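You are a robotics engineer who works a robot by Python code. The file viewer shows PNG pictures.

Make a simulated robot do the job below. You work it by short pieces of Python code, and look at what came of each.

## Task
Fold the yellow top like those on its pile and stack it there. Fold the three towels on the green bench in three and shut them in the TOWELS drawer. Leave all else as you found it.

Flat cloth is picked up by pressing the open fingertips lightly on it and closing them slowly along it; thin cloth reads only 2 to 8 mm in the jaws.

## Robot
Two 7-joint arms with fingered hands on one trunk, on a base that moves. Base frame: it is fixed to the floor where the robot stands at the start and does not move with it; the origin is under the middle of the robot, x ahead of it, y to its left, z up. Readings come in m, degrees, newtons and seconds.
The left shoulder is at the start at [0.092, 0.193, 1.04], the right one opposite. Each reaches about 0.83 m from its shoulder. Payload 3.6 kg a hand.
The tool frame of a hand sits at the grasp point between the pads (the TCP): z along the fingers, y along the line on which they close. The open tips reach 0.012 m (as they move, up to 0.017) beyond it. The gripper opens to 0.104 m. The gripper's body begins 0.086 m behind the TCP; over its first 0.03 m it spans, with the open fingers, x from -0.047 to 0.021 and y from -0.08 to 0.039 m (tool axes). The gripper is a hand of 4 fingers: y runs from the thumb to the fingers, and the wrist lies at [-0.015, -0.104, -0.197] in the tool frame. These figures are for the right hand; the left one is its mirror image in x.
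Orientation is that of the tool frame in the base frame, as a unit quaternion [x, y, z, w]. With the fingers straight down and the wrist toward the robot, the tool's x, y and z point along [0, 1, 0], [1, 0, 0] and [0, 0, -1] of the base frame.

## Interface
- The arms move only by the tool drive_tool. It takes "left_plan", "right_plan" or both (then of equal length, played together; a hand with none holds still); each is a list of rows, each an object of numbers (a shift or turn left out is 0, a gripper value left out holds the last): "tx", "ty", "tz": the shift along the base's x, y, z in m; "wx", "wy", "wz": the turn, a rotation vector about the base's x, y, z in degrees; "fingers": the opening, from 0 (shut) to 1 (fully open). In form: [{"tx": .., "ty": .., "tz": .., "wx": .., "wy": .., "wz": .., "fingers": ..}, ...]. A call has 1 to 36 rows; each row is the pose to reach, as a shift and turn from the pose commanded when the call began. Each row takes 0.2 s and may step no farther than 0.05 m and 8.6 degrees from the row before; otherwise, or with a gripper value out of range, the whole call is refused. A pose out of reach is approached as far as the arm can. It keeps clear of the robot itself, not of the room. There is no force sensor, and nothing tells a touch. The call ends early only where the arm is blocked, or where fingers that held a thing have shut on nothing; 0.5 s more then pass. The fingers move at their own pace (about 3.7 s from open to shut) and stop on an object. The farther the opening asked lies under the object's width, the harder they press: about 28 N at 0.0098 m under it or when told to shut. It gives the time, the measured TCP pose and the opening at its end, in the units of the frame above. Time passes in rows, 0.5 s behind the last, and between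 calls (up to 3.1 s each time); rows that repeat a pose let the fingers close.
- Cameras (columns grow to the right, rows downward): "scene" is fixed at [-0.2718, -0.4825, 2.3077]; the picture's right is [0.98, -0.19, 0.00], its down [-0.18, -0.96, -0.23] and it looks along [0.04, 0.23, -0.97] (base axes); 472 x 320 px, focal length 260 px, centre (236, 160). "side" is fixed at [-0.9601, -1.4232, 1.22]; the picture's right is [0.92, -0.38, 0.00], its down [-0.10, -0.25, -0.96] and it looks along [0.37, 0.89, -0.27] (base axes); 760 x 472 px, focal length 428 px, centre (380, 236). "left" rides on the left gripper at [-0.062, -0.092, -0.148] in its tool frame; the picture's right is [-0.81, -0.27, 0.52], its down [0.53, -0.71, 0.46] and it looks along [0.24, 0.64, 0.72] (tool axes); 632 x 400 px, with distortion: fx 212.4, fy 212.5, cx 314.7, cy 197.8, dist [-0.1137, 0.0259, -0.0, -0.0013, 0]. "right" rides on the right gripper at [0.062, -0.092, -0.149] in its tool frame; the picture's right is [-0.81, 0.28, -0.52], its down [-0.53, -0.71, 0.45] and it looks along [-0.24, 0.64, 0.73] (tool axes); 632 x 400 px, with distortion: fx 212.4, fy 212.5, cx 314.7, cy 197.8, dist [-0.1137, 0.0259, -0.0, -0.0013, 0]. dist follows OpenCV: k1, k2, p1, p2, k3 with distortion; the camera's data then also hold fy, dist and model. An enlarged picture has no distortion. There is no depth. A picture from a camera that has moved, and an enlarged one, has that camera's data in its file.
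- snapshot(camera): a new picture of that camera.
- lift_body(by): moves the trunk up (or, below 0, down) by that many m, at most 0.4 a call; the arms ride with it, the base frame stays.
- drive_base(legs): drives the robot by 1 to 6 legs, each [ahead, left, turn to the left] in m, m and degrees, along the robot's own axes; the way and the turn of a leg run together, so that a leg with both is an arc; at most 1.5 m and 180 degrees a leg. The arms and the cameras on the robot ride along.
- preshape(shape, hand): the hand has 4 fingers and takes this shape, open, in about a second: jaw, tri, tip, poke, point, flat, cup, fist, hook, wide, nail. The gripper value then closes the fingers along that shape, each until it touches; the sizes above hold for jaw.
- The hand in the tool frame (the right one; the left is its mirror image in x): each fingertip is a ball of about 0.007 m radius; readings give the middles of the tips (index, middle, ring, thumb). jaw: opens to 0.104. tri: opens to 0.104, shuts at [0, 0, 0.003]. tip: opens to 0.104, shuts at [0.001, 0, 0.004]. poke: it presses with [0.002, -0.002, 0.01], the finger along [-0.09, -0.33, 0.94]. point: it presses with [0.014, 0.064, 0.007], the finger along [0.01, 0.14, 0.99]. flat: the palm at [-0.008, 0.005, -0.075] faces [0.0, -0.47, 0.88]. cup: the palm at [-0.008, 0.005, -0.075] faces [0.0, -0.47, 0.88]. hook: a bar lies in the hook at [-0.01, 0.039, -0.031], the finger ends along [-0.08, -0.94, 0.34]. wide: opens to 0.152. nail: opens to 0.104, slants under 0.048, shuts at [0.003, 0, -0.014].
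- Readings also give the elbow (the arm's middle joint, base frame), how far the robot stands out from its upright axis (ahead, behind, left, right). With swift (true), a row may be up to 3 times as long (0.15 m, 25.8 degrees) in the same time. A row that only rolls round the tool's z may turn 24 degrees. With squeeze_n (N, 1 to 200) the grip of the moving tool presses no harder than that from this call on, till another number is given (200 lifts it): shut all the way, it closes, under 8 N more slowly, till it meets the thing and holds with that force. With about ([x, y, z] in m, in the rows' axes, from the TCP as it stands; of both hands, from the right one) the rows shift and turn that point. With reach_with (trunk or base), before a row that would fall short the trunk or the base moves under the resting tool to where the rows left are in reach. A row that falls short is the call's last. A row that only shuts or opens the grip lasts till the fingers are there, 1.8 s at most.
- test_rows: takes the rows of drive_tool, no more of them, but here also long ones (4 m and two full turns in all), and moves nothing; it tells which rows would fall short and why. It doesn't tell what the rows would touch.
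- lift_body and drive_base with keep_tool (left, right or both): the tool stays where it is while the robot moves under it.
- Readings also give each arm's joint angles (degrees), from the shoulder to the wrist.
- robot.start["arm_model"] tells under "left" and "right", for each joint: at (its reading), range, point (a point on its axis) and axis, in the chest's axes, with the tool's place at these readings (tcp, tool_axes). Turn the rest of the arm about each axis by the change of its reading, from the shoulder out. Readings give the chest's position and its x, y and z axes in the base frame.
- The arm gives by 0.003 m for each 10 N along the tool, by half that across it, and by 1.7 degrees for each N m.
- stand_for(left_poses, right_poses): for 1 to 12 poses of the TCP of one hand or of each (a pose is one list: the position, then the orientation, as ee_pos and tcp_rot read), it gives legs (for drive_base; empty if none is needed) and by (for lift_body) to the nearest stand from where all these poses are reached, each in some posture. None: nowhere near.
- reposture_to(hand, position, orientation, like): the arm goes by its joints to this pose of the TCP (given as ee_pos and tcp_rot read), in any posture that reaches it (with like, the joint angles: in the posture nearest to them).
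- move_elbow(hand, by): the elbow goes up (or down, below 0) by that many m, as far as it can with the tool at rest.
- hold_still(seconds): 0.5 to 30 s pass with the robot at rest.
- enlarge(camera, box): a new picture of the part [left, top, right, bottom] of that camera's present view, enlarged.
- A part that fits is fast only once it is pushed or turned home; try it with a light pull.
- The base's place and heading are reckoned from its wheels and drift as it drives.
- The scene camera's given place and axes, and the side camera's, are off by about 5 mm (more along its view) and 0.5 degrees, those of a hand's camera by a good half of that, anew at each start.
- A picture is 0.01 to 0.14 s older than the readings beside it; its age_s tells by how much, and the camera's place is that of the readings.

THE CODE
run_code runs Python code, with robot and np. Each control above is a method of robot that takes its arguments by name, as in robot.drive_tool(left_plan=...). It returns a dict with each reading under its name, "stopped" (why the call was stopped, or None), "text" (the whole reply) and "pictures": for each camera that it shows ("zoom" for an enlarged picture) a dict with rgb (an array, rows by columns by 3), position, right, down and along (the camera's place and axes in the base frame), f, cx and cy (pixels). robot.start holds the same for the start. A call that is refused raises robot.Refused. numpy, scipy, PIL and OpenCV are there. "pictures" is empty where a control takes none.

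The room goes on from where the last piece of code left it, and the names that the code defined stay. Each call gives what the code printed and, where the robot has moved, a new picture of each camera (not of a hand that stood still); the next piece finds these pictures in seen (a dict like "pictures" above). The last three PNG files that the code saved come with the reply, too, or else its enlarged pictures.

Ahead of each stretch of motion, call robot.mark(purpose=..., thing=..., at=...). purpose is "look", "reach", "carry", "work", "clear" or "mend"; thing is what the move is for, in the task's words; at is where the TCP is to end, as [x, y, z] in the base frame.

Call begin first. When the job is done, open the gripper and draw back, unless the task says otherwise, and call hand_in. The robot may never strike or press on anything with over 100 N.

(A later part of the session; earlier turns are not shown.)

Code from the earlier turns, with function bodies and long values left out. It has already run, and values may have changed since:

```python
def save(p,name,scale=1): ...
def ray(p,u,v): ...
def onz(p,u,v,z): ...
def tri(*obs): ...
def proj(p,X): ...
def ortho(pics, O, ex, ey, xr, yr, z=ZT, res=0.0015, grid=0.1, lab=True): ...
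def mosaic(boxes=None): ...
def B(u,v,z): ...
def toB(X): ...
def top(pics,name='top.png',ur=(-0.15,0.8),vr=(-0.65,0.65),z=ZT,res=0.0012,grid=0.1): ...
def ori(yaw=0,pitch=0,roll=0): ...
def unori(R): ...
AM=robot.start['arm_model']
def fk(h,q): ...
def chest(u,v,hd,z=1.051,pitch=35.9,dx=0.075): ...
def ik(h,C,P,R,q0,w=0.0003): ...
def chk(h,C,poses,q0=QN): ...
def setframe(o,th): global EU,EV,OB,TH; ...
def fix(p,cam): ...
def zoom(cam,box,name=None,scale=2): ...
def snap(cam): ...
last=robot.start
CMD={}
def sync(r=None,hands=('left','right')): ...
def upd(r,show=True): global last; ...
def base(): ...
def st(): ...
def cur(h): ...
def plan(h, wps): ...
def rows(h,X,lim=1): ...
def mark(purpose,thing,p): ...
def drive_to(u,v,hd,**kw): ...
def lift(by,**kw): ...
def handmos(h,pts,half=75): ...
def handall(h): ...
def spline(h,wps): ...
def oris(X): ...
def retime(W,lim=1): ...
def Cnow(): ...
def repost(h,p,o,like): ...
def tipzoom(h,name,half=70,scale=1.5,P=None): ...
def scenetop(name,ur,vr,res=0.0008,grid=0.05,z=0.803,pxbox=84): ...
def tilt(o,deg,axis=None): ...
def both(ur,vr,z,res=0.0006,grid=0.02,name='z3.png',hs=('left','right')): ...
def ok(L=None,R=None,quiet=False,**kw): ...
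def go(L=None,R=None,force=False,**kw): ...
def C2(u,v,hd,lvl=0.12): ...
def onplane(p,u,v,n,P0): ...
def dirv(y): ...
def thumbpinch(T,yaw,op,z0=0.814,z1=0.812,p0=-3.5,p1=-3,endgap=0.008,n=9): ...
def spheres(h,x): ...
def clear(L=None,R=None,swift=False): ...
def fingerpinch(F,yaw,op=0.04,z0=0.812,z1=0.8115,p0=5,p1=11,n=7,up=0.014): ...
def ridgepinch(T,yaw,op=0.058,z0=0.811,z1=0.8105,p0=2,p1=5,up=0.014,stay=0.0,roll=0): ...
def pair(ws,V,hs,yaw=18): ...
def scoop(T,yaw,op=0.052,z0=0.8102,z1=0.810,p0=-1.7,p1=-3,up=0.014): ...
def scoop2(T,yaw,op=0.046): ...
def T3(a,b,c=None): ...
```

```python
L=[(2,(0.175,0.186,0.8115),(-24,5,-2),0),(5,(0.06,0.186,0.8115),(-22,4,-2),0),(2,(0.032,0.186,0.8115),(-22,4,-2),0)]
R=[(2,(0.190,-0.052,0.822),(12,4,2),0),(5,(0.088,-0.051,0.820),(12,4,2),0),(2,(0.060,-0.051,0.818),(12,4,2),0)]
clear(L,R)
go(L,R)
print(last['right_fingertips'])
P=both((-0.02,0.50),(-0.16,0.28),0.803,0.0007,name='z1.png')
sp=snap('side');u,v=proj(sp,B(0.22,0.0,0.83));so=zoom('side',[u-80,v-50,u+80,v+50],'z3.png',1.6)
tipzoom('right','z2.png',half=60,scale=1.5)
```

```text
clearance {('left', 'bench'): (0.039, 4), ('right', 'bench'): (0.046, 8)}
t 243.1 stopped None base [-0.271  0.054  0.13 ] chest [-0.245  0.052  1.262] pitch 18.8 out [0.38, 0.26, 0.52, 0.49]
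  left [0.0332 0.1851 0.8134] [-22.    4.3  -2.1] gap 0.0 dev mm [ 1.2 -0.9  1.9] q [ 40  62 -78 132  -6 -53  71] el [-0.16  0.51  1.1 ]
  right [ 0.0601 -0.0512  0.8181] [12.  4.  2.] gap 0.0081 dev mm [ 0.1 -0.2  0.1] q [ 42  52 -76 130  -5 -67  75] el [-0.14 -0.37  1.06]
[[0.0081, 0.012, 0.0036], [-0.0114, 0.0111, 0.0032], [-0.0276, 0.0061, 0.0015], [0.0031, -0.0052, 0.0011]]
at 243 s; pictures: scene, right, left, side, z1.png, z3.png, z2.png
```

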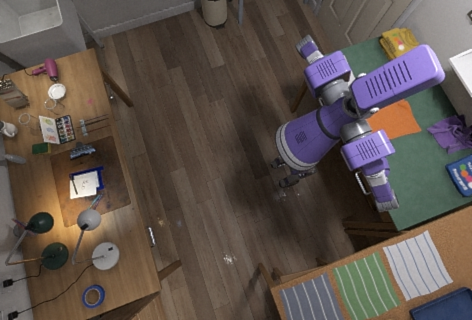

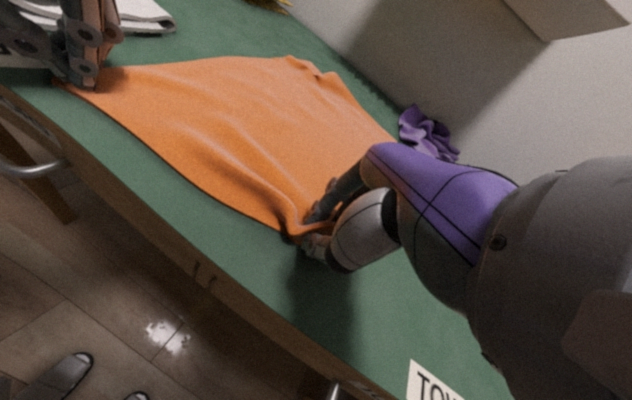

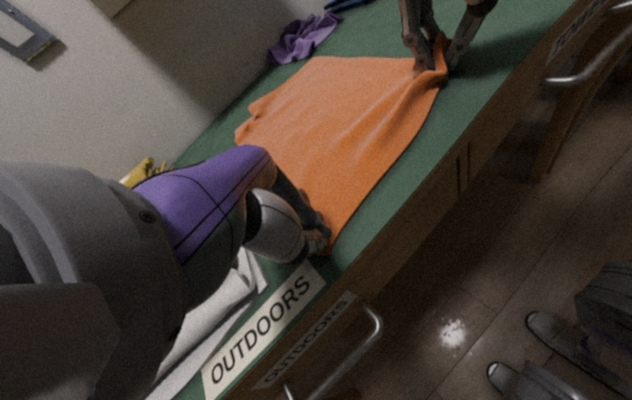

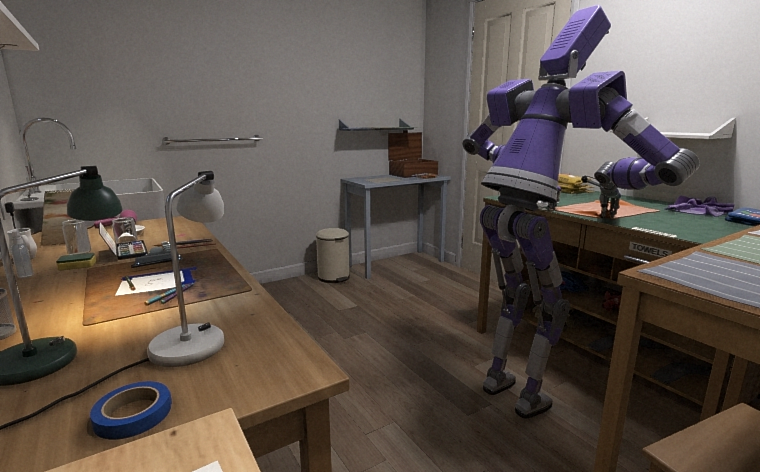

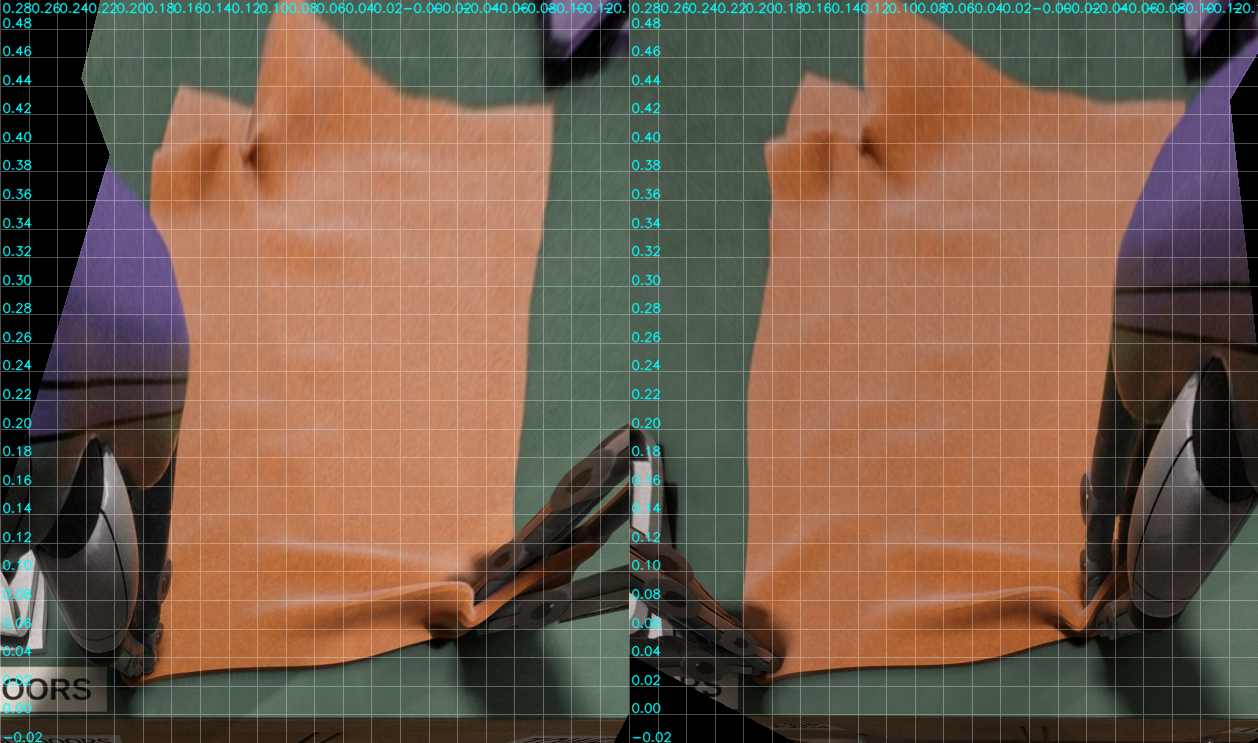

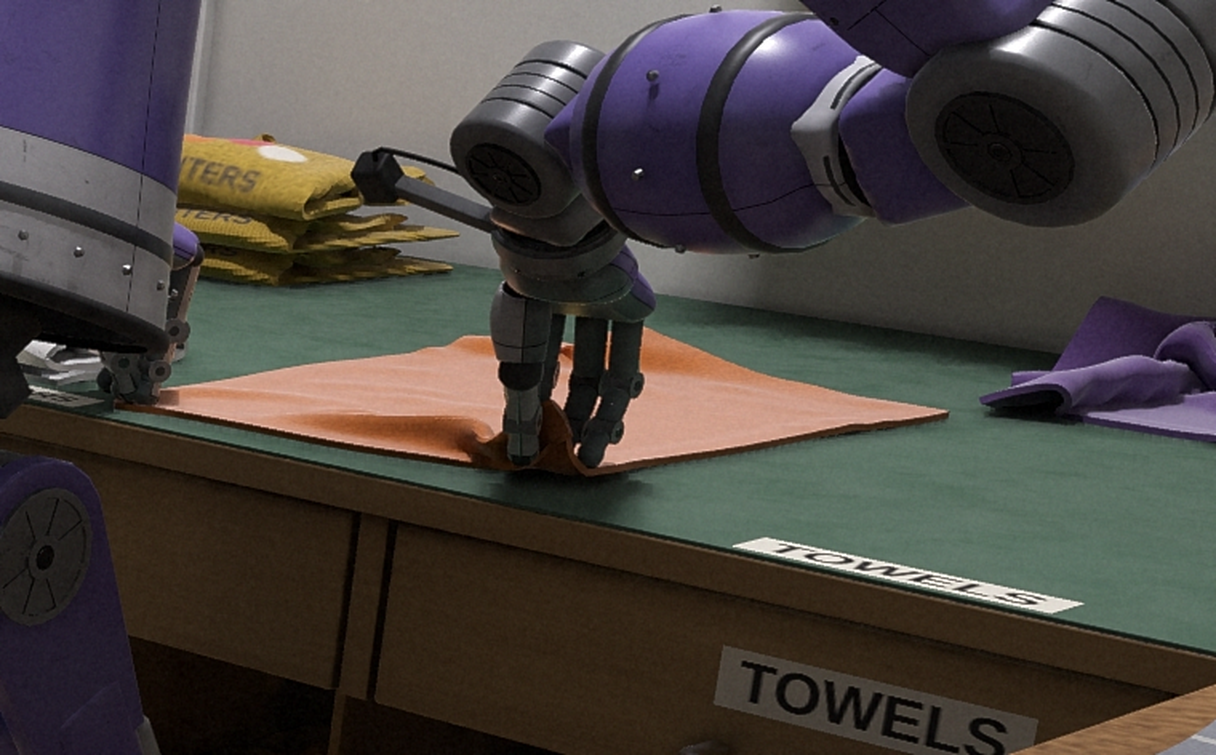

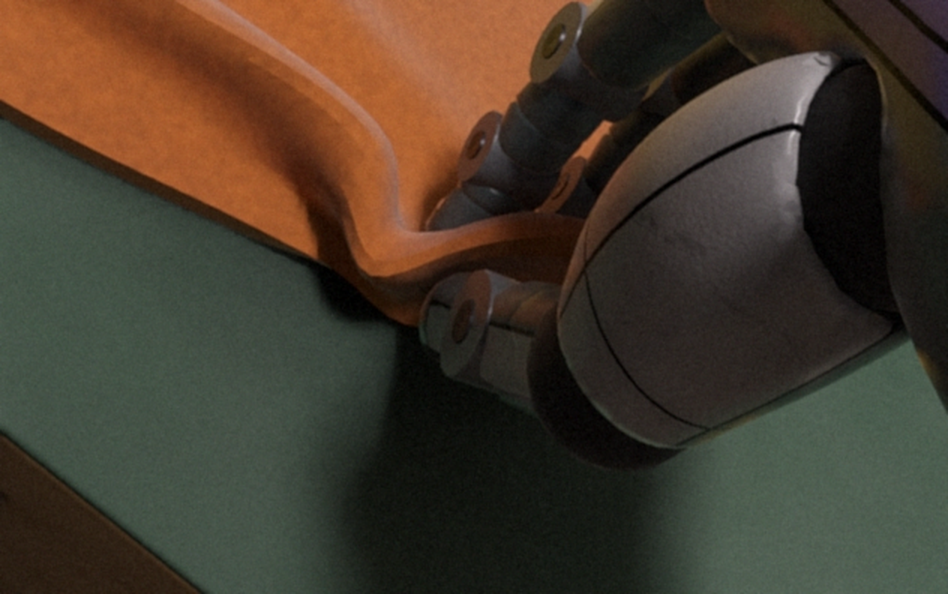

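```python
mark('reach','orange towel',(0.40,0.04,0.83))
L=[(3,(0.033,0.186,0.818),(-22,4,-2),0.0),(3,(0.04,0.184,0.85),(-20,4,-1),0.012),(2,(0.10,0.176,0.885),(-16,3,0),0.025),(5,(0.29,0.15,0.88),(-8,0,0),0.05),(2,(0.335,0.145,0.868),(-6,0,0),0.052)]
R=[(3,(0.050,-0.053,0.818),(12,4,2),0.02),(3,(0.042,-0.055,0.84),(12,4,2),0.038),(2,(0.09,-0.058,0.885),(11,3,1),0.048),(5,(0.29,-0.062,0.88),(7,0,0),0.052),(2,(0.335,-0.062,0.868),(6,0,0),0.052)]
clear(L,R)
go(L,R)
P=both((0.30,0.50),(-0.14,0.24),0.804,0.0005,name='z1.png')
sp=snap('side');u,v=proj(sp,B(0.22,0.0,0.83));so=zoom('side',[u-80,v-50,u+80,v+50],'z3.png',1.6)
P=both((-0.02,0.50),(-0.16,0.28),0.804,0.0008,name='z2.png')
```

```text
clearance {('left', 'bench'): (0.04, 0), ('right', 'bench'): (0.046, 2), 'hands': (0.049, 14)}
t 246.5 stopped None base [-0.271  0.054  0.13 ] chest [-0.245  0.052  1.261] pitch 18.9 out [0.67, 0.26, 0.38, 0.4]
  left [0.3352 0.1452 0.8684] [-5.9 -0.1  0.1] gap 0.051 dev mm [0.2 0.2 0.4] q [ 74  27 -69  78  32 -60  48] el [0.02 0.36 1.1 ]
  right [ 0.3351 -0.0618  0.8676] [ 6.3 -0.3 -0.1] gap 0.0505 dev mm [ 0.1  0.2 -0.4] q [ 73  30 -68  79  34 -59  46] el [ 0.01 -0.27  1.1 ]
at 246 s; pictures: scene, right, left, side, z1.png, z3.png, z2.png
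```

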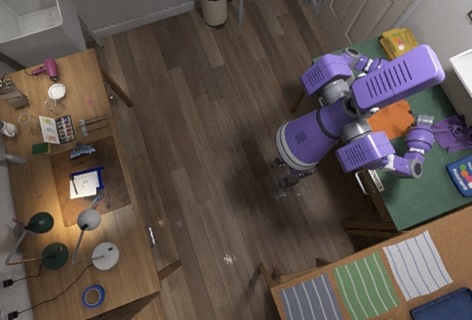

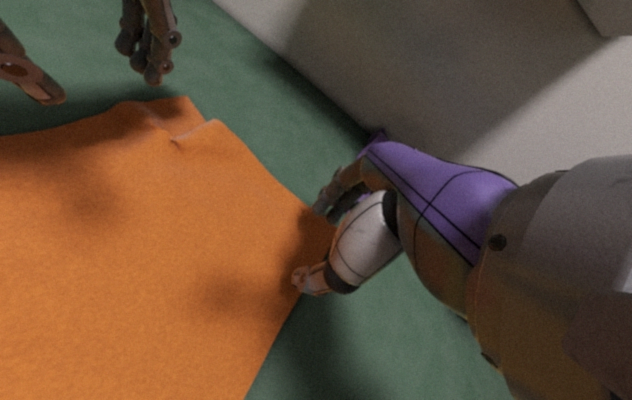

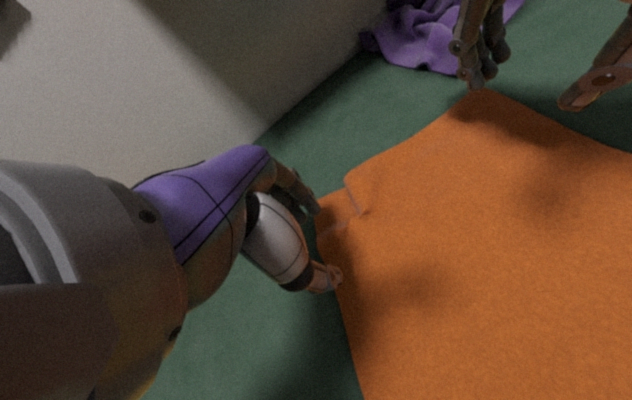

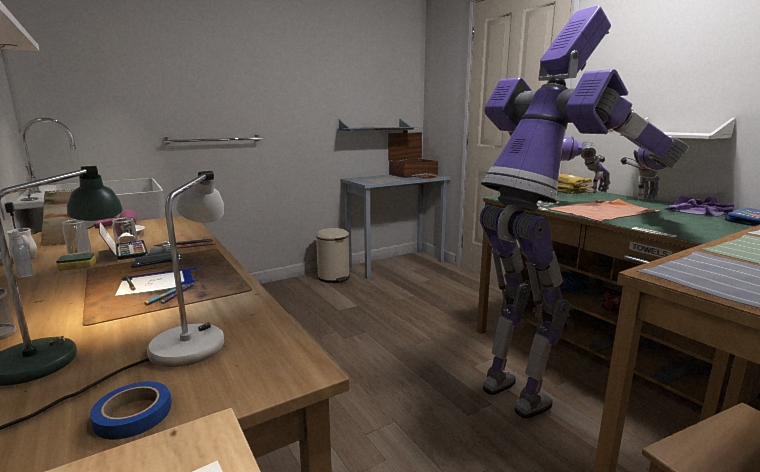

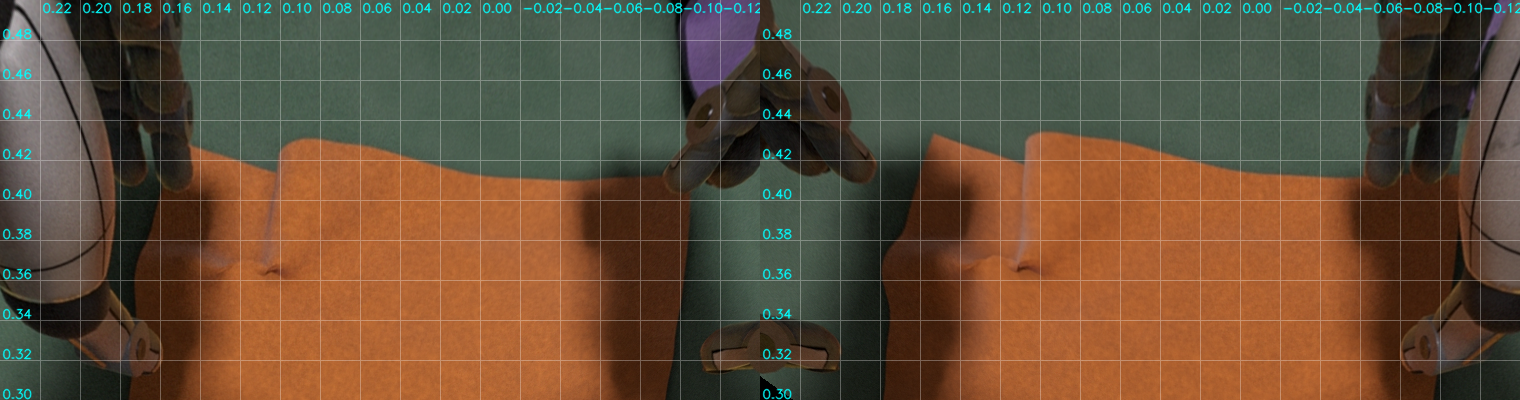

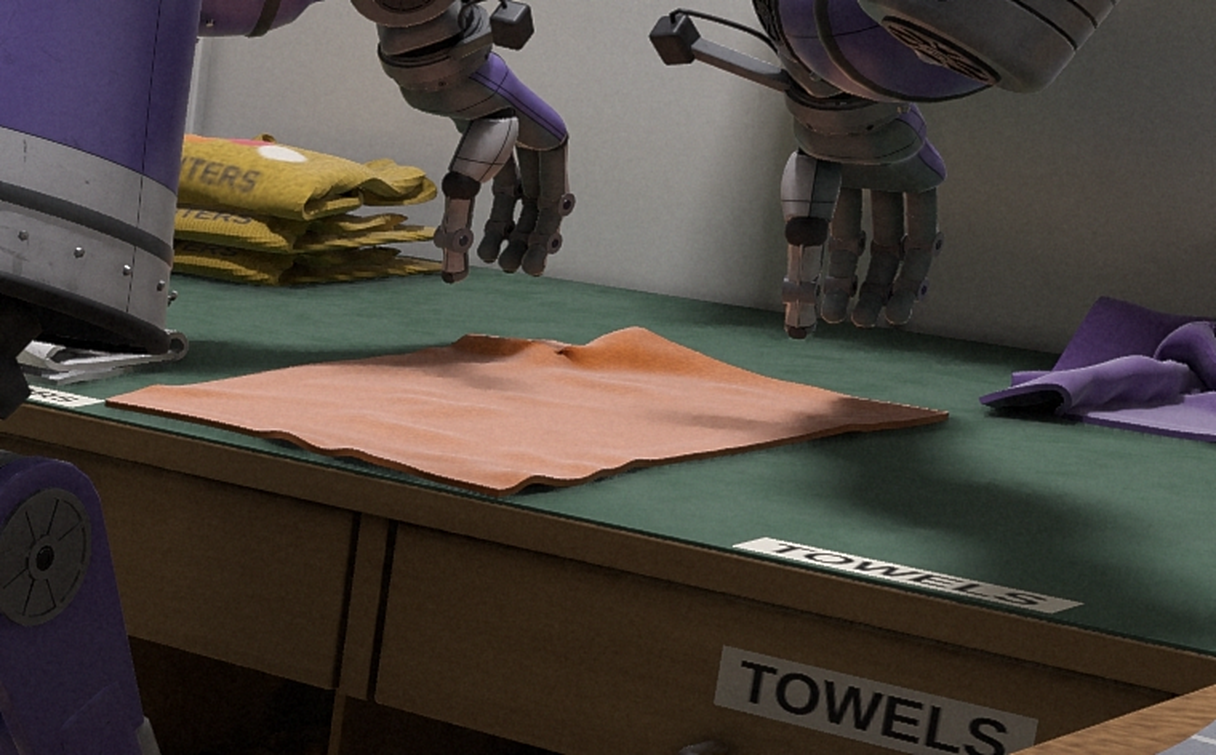

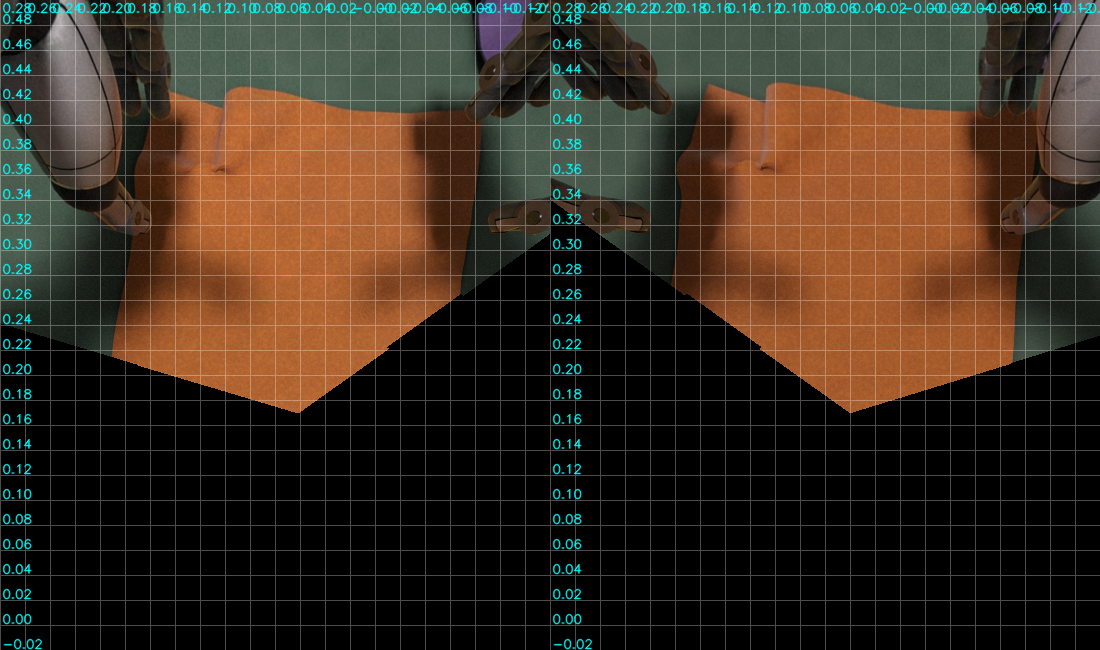

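```python
aL,wL,bL=scoop((0.376,0.145),-18);aR,wR,bR=scoop((0.359,-0.075),2)
print(aL,bL,aR,bR)
clear(wL,wR)
go(wL,wR,squeeze_n=20)
print(last['left_fingertips'],last['right_fingertips'])
tipzoom('left','z1.png',half=55,scale=1.4);tipzoom('right','z2.png',half=55,scale=1.4)
sp=snap('side');u,v=proj(sp,B(0.22,0.0,0.83));so=zoom('side',[u-80,v-50,u+80,v+50],'z3.png',1.6)
```

```text
[0.4074 0.1348] [0.3855 0.1419] [ 0.392  -0.0738] [ 0.369  -0.0747]
clearance {('left', 'bench'): (0.034, 14), ('right', 'bench'): (0.034, 14)}
t 250.5 stopped None base [-0.271  0.054  0.13 ] chest [-0.246  0.052  1.261] pitch 18.8 out [0.71, 0.26, 0.3, 0.35]
  left [0.3864 0.1411 0.8126] [-18.3  -2.8  -0.1] gap 0.0089 dev mm [ 0.9 -0.8  2.6] q [ 77  12 -68  40  52 -42  11] el [0.04 0.28 1.1 ]
  right [ 0.3697 -0.0743  0.8127] [ 1.8 -2.6  0.1] gap 0.0081 dev mm [0.7 0.4 2.7] q [ 73  20 -67  55  35 -50  40] el [ 0.03 -0.22  1.09]
[[-0.0051, 0.0107, 0.0046], [0.0112, 0.0123, 0.0036], [0.0267, 0.0067, 0.0009], [-0.0021, -0.0032, 0.0004]] [[0.0056, 0.0123, 0.0039], [-0.0113, 0.011, 0.0044], [-0.0271, 0.0066, 0.0014], [0.001, -0.004, 0.0004]]
at 251 s; pictures: scene, right, left, side, z1.png, z2.png, z3.png
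```

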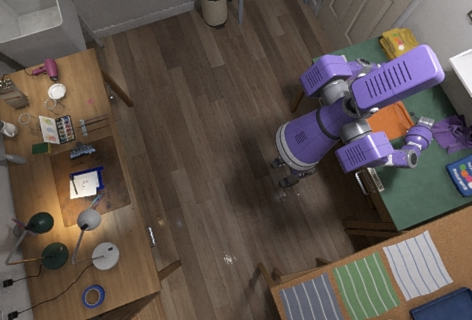

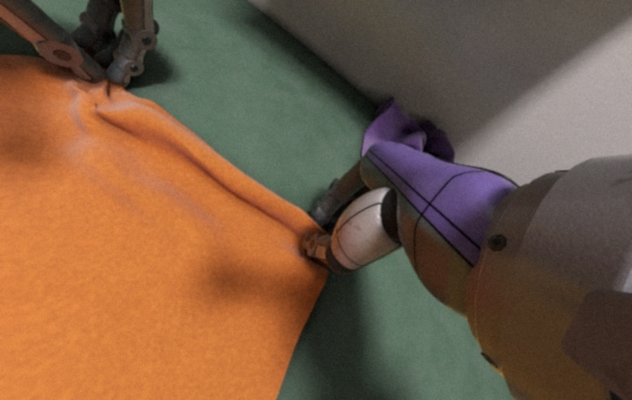

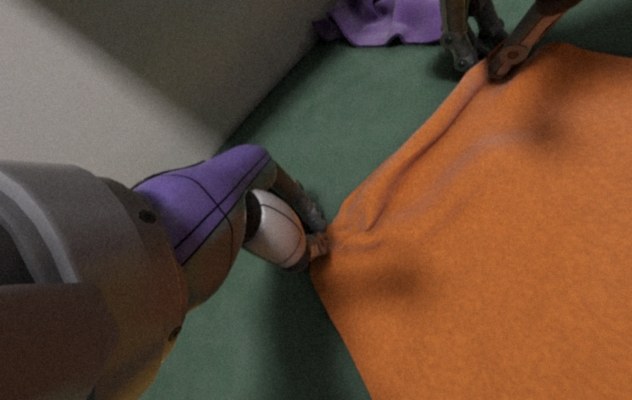

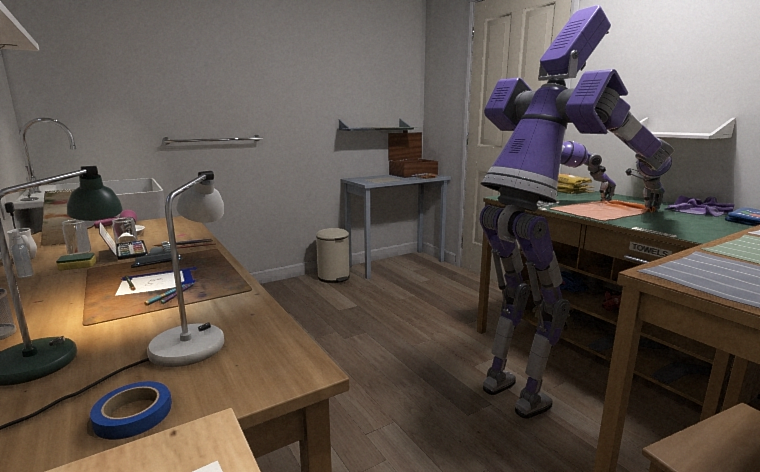

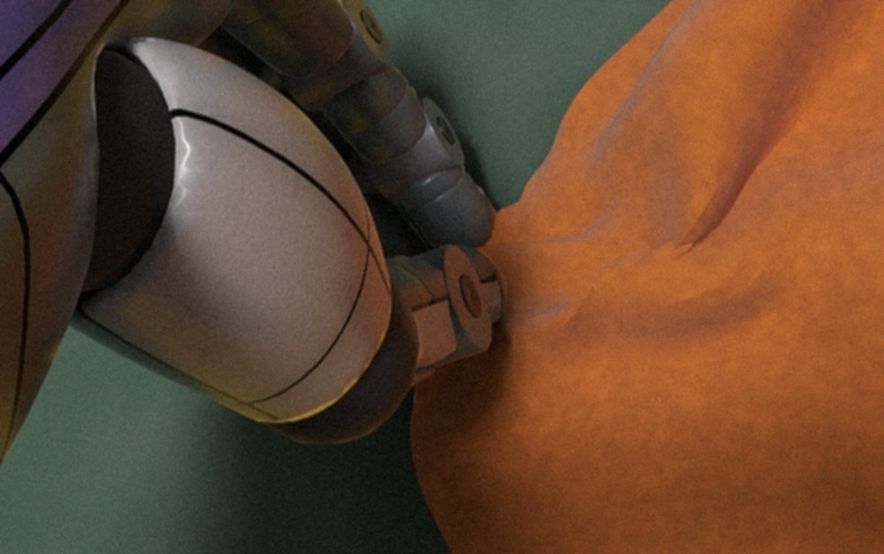

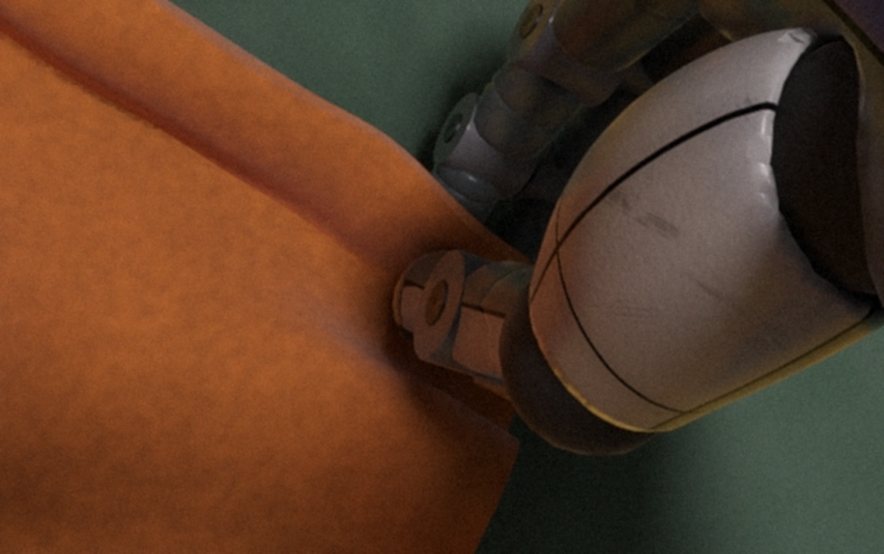

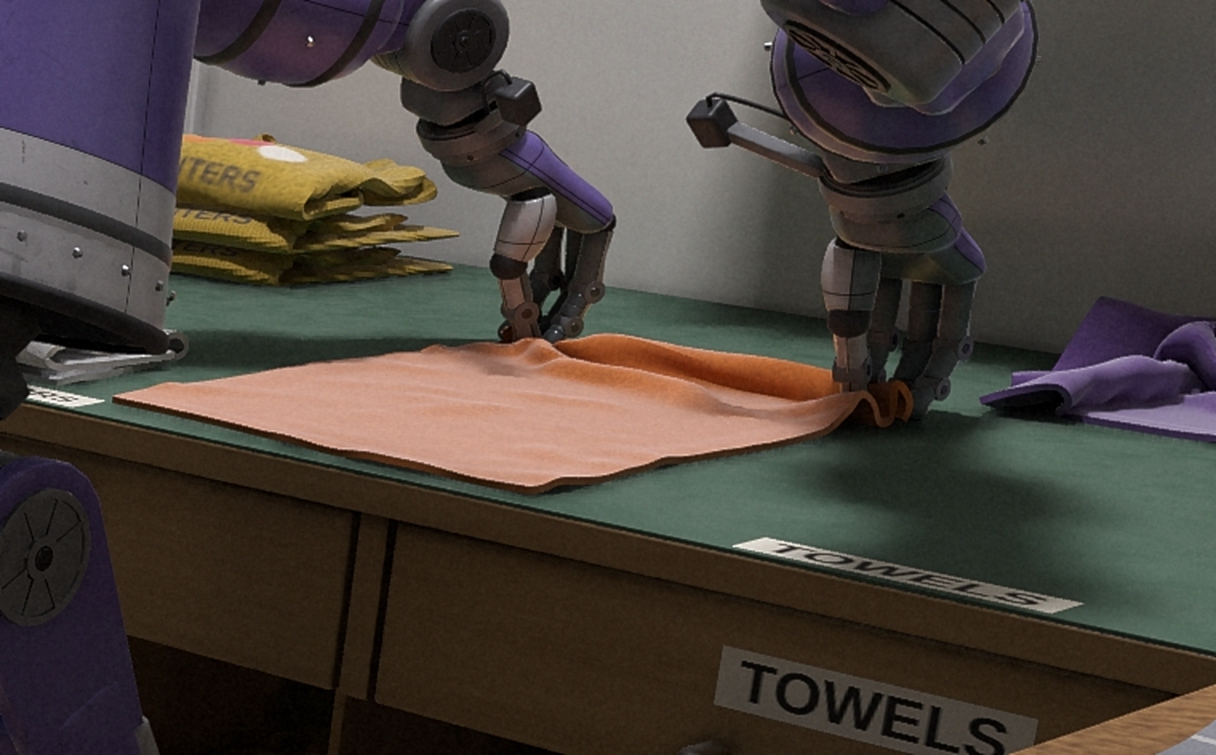

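```python
tipzoom('right','z1.png',half=34,scale=1.6,P=(0.386,0.141,0.812));tipzoom('left','z2.png',half=34,scale=1.6)
u,v=proj(sp,B(0.386,0.141,0.812));so=zoom('side',[u-40,v-25,u+40,v+25],'z3.png',1.6)
```

```text
at 251 s; pictures: z1.png, z2.png, z3.png
```

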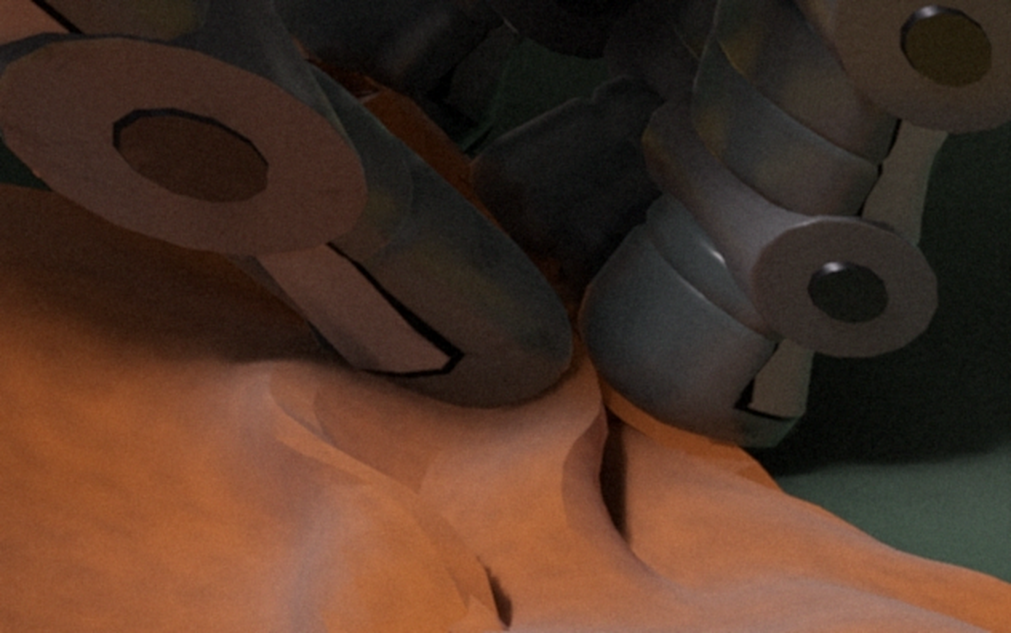

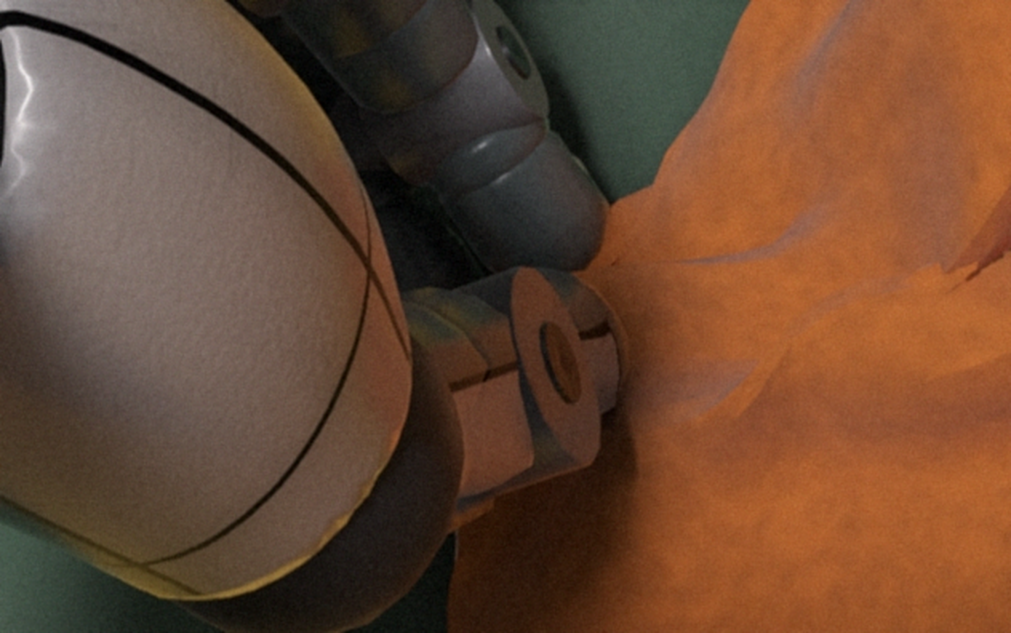

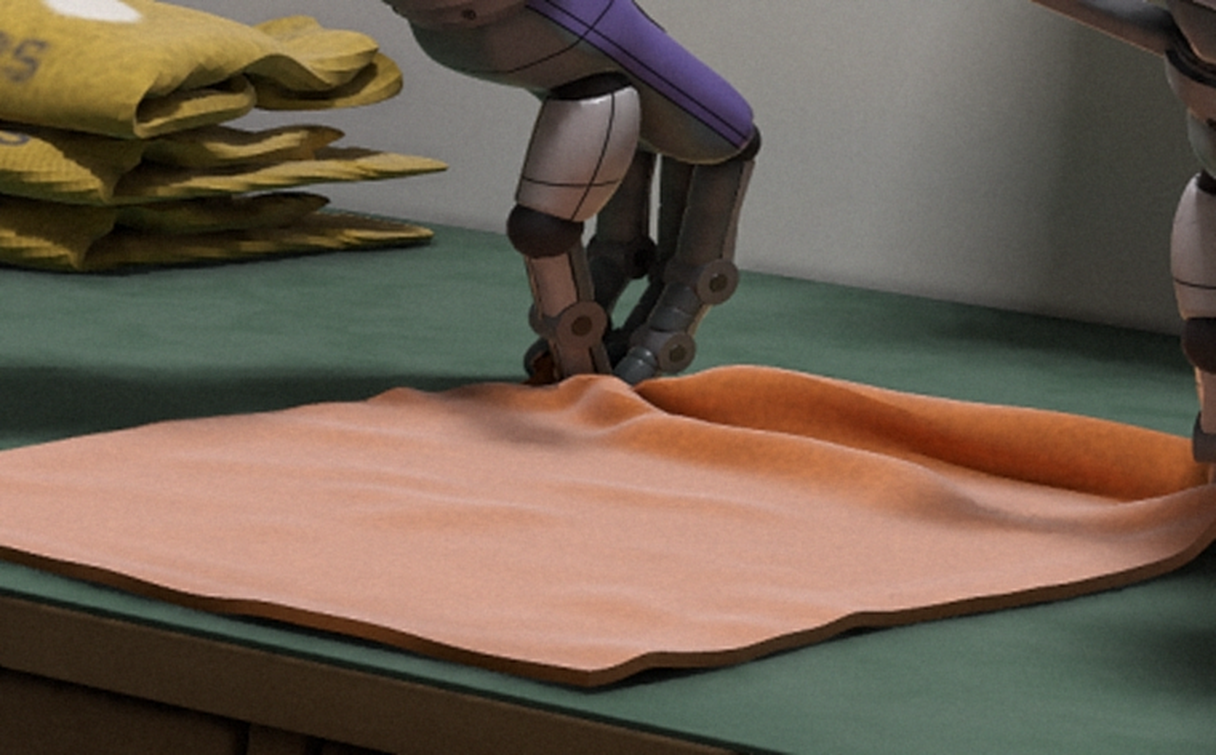

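```python
mark('work','orange towel',(0.39,0.055,0.90))
V=0.055;hs=0.116
L=[(3,(0.388,0.146,0.835),(-15,-1,0),0),(2,(0.392,0.160,0.865),(-9,4,0),0),(3,(0.392,V+hs,0.90),tilt((-4,0,0),10),0)]
R=[(3,(0.376,-0.072,0.835),(2,-1,0),0),(2,(0.388,-0.066,0.865),(3,4,0),0),(3,(0.392,V-hs,0.90),tilt((4,0,0),10),0)]
clear(L,R)
go(L,R)
print(last['left_fingertips'],last['right_fingertips'])
sp=snap('side');u,v=proj(sp,B(0.22,0.0,0.85));so=zoom('side',[u-80,v-50,u+80,v+50],'z3.png',1.6)
Ps=scenetop('z2.png',(-0.05,0.5),(-0.2,0.3),res=0.0008)
```

```text
clearance {('left', 'bench'): (0.04, 0), ('right', 'bench'): (0.04, 0)}
t 252.8 stopped None base [-0.271  0.054  0.13 ] chest [-0.245  0.052  1.262] pitch 18.8 out [0.71, 0.26, 0.39, 0.38]
  left [0.3925 0.1712 0.9003] [-4.1 10.1  0.6] gap 0.0043 dev mm [0.5 0.2 0.3] q [ 75  27 -67  73  26 -52  49] el [0.02 0.36 1.1 ]
  right [ 0.3924 -0.0611  0.9003] [ 4.2  9.7 -0.9] gap 0.0049 dev mm [ 0.4 -0.1  0.3] q [ 75  26 -66  72  25 -53  49] el [ 0.02 -0.25  1.1 ]
[[-0.0031, 0.0103, 0.0035], [0.0112, 0.0088, 0.0033], [0.0271, 0.0044, 0.0002], [-0.0013, -0.0027, 0.001]] [[0.0066, 0.0113, 0.0045], [-0.0112, 0.0108, 0.0035], [-0.0266, 0.0044, 0.0008], [0.0023, -0.0047, 0.0007]]
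at 253 s; pictures: scene, right, left, side, z3.png, z2.png
```

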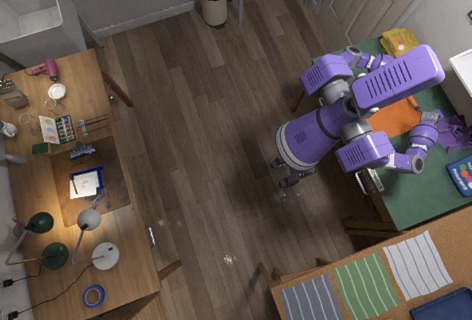

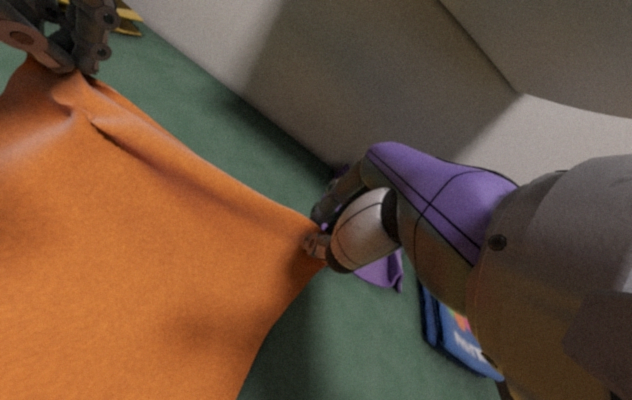

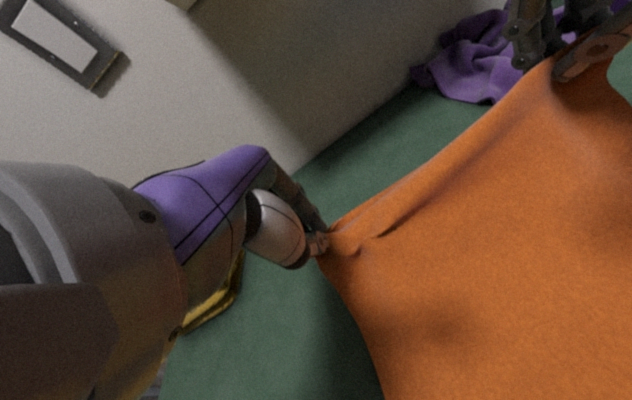

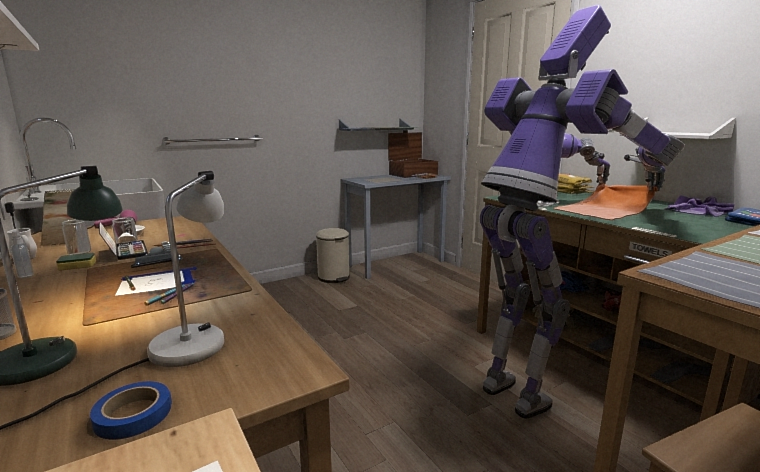

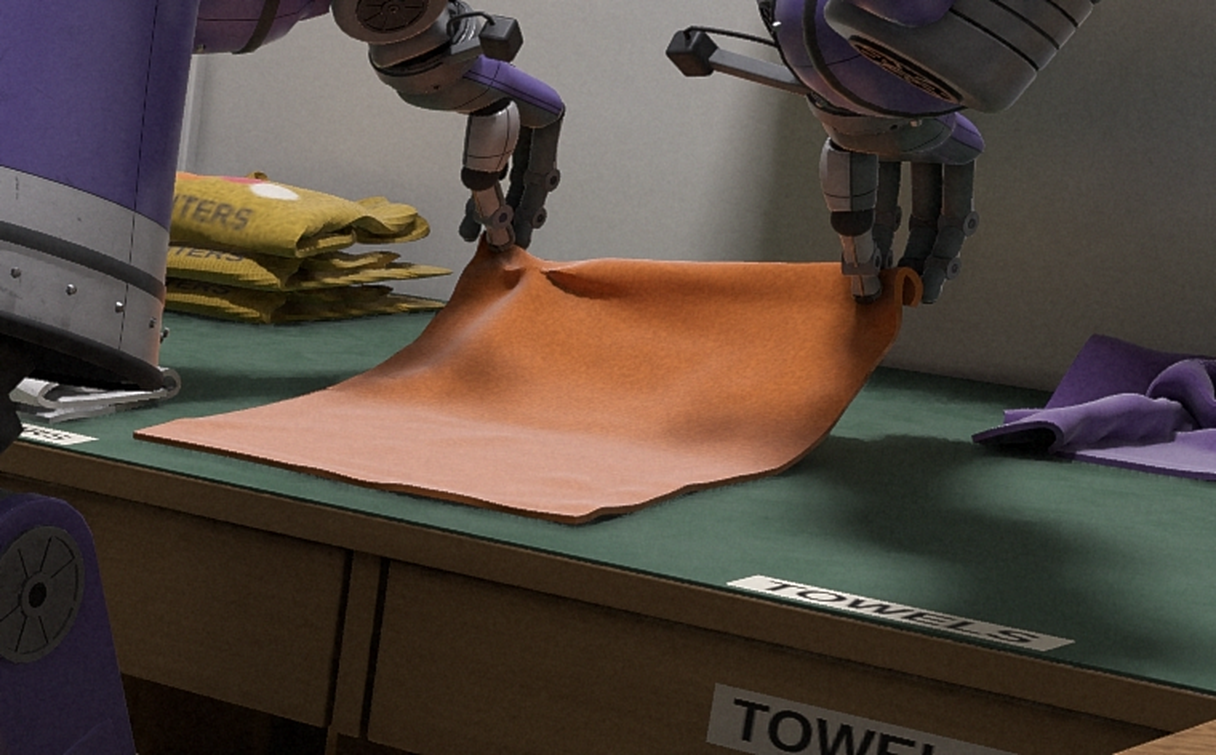

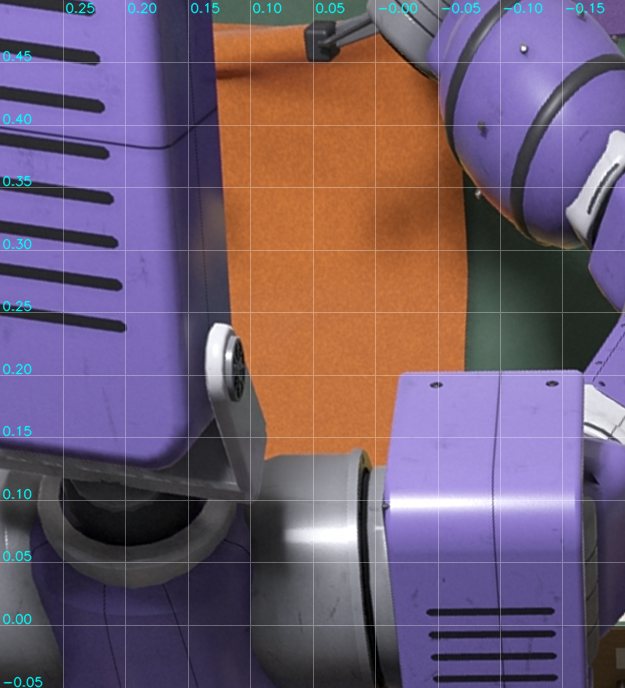

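```python
for n,(x,y),z in[('nearL',(135,433),0.8043),('nearR',(575,518),0.8043),('mid',(370,483),0.8043),('outd',(97,438),0.8015),('towFL',(752,575),0.8015),('towNL',(727,585),0.8015),('sideL',(330,388),0.805),('sideR',(775,468),0.805)]:
    print(n,toB(onz(so,x/1.6,y/1.6,z)).round(4))
tipzoom('right','z1.png',half=45,scale=1.6,P=(0.39,0.14,0.895));tipzoom('left','z2.png',half=55,scale=1.6)
```

```text
nearL [0.047  0.1915 0.8043]
nearR [ 0.0592 -0.0798  0.8043]
mid [0.0429 0.0318 0.8043]
outd [0.0261 0.2028 0.8015]
towFL [ 0.0262 -0.1934  0.8015]
towNL [-0.0052 -0.1976  0.8015]
sideL [0.2745 0.212  0.805 ]
sideR [ 0.277  -0.0723  0.805 ]
at 253 s; pictures: z1.png, z2.png
```

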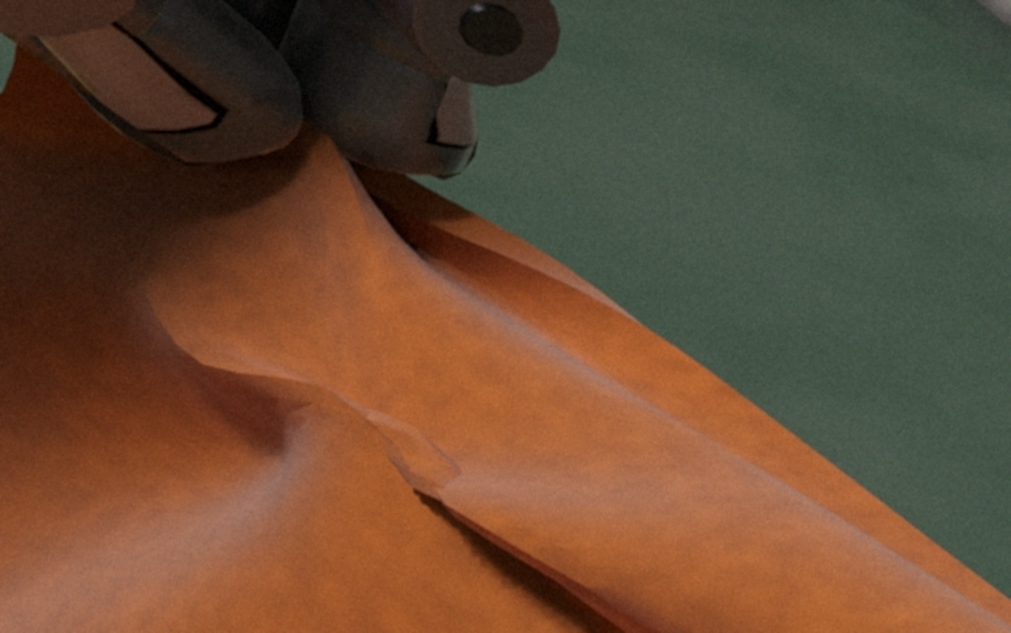

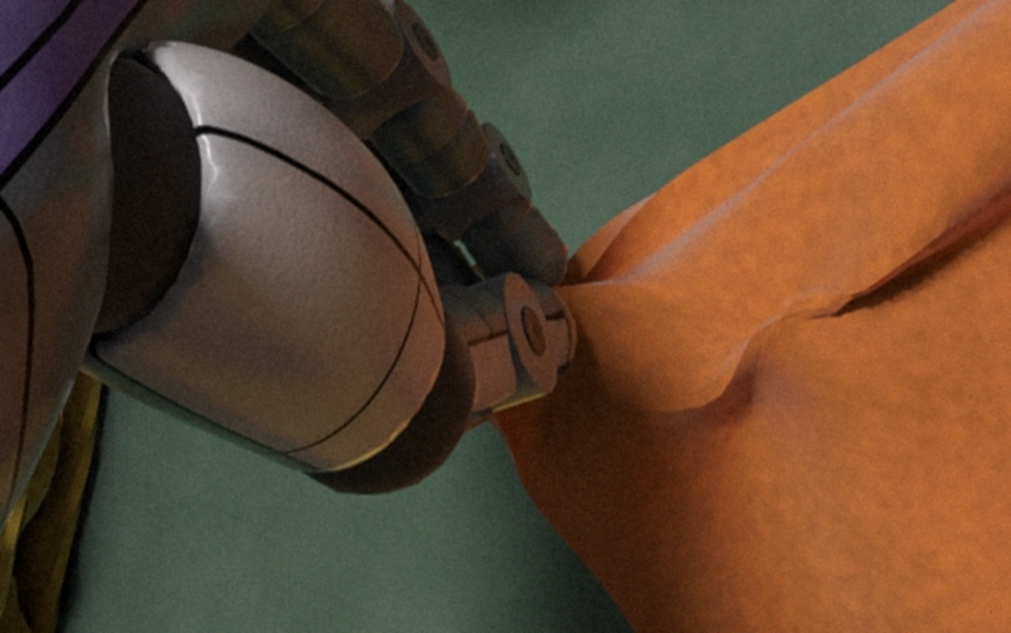

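```python
V=0.059;hs=0.118
mark('work','orange towel',(0.26,V,0.83))
L,R=pair([(3,0.355,0.895,20),(3,0.293,0.865,35),(3,0.260,0.829,45)],V,hs,5)
clear(L,R)
go(L,R)
print(last['left_fingertips'],last['right_fingertips'])
sp=snap('side');u,v=proj(sp,B(0.22,0.0,0.85));so=zoom('side',[u-80,v-50,u+80,v+50],'z3.png',1.6)
P=both((0.10,0.42),(-0.14,0.26),0.806,0.0006,name='z1.png')
```

```text
clearance {('left', 'bench'): (0.018, 8), ('right', 'bench'): (0.018, 8)}
t 255.2 stopped None base [-0.271  0.054  0.13 ] chest [-0.245  0.052  1.262] pitch 18.8 out [0.56, 0.26, 0.43, 0.42]
  left [0.2603 0.1764 0.8284] [-7.1 44.9  5.1] gap 0.0024 dev mm [ 0.3 -0.6 -0.6] q [ 37  35 -62  93 -61 -49 102] el [-0.13  0.4   1.  ]
  right [ 0.2603 -0.0585  0.8288] [ 7.1 44.9 -5. ] gap 0.0046 dev mm [ 0.3  0.5 -0.2] q [ 38  33 -64  93 -60 -50 101] el [-0.12 -0.29  1.  ]
[[-0.0083, 0.0052, 0.0042], [0.0112, 0.0088, 0.0033], [0.0274, 0.0031, 0.0001], [-0.0018, 0.0012, -0.0008]] [[0.0068, 0.0116, 0.0049], [-0.0112, 0.0108, 0.0035], [-0.0266, 0.0044, 0.0008], [0.0021, -0.0045, 0.0001]]
at 255 s; pictures: scene, right, left, side, z3.png, z1.png
```

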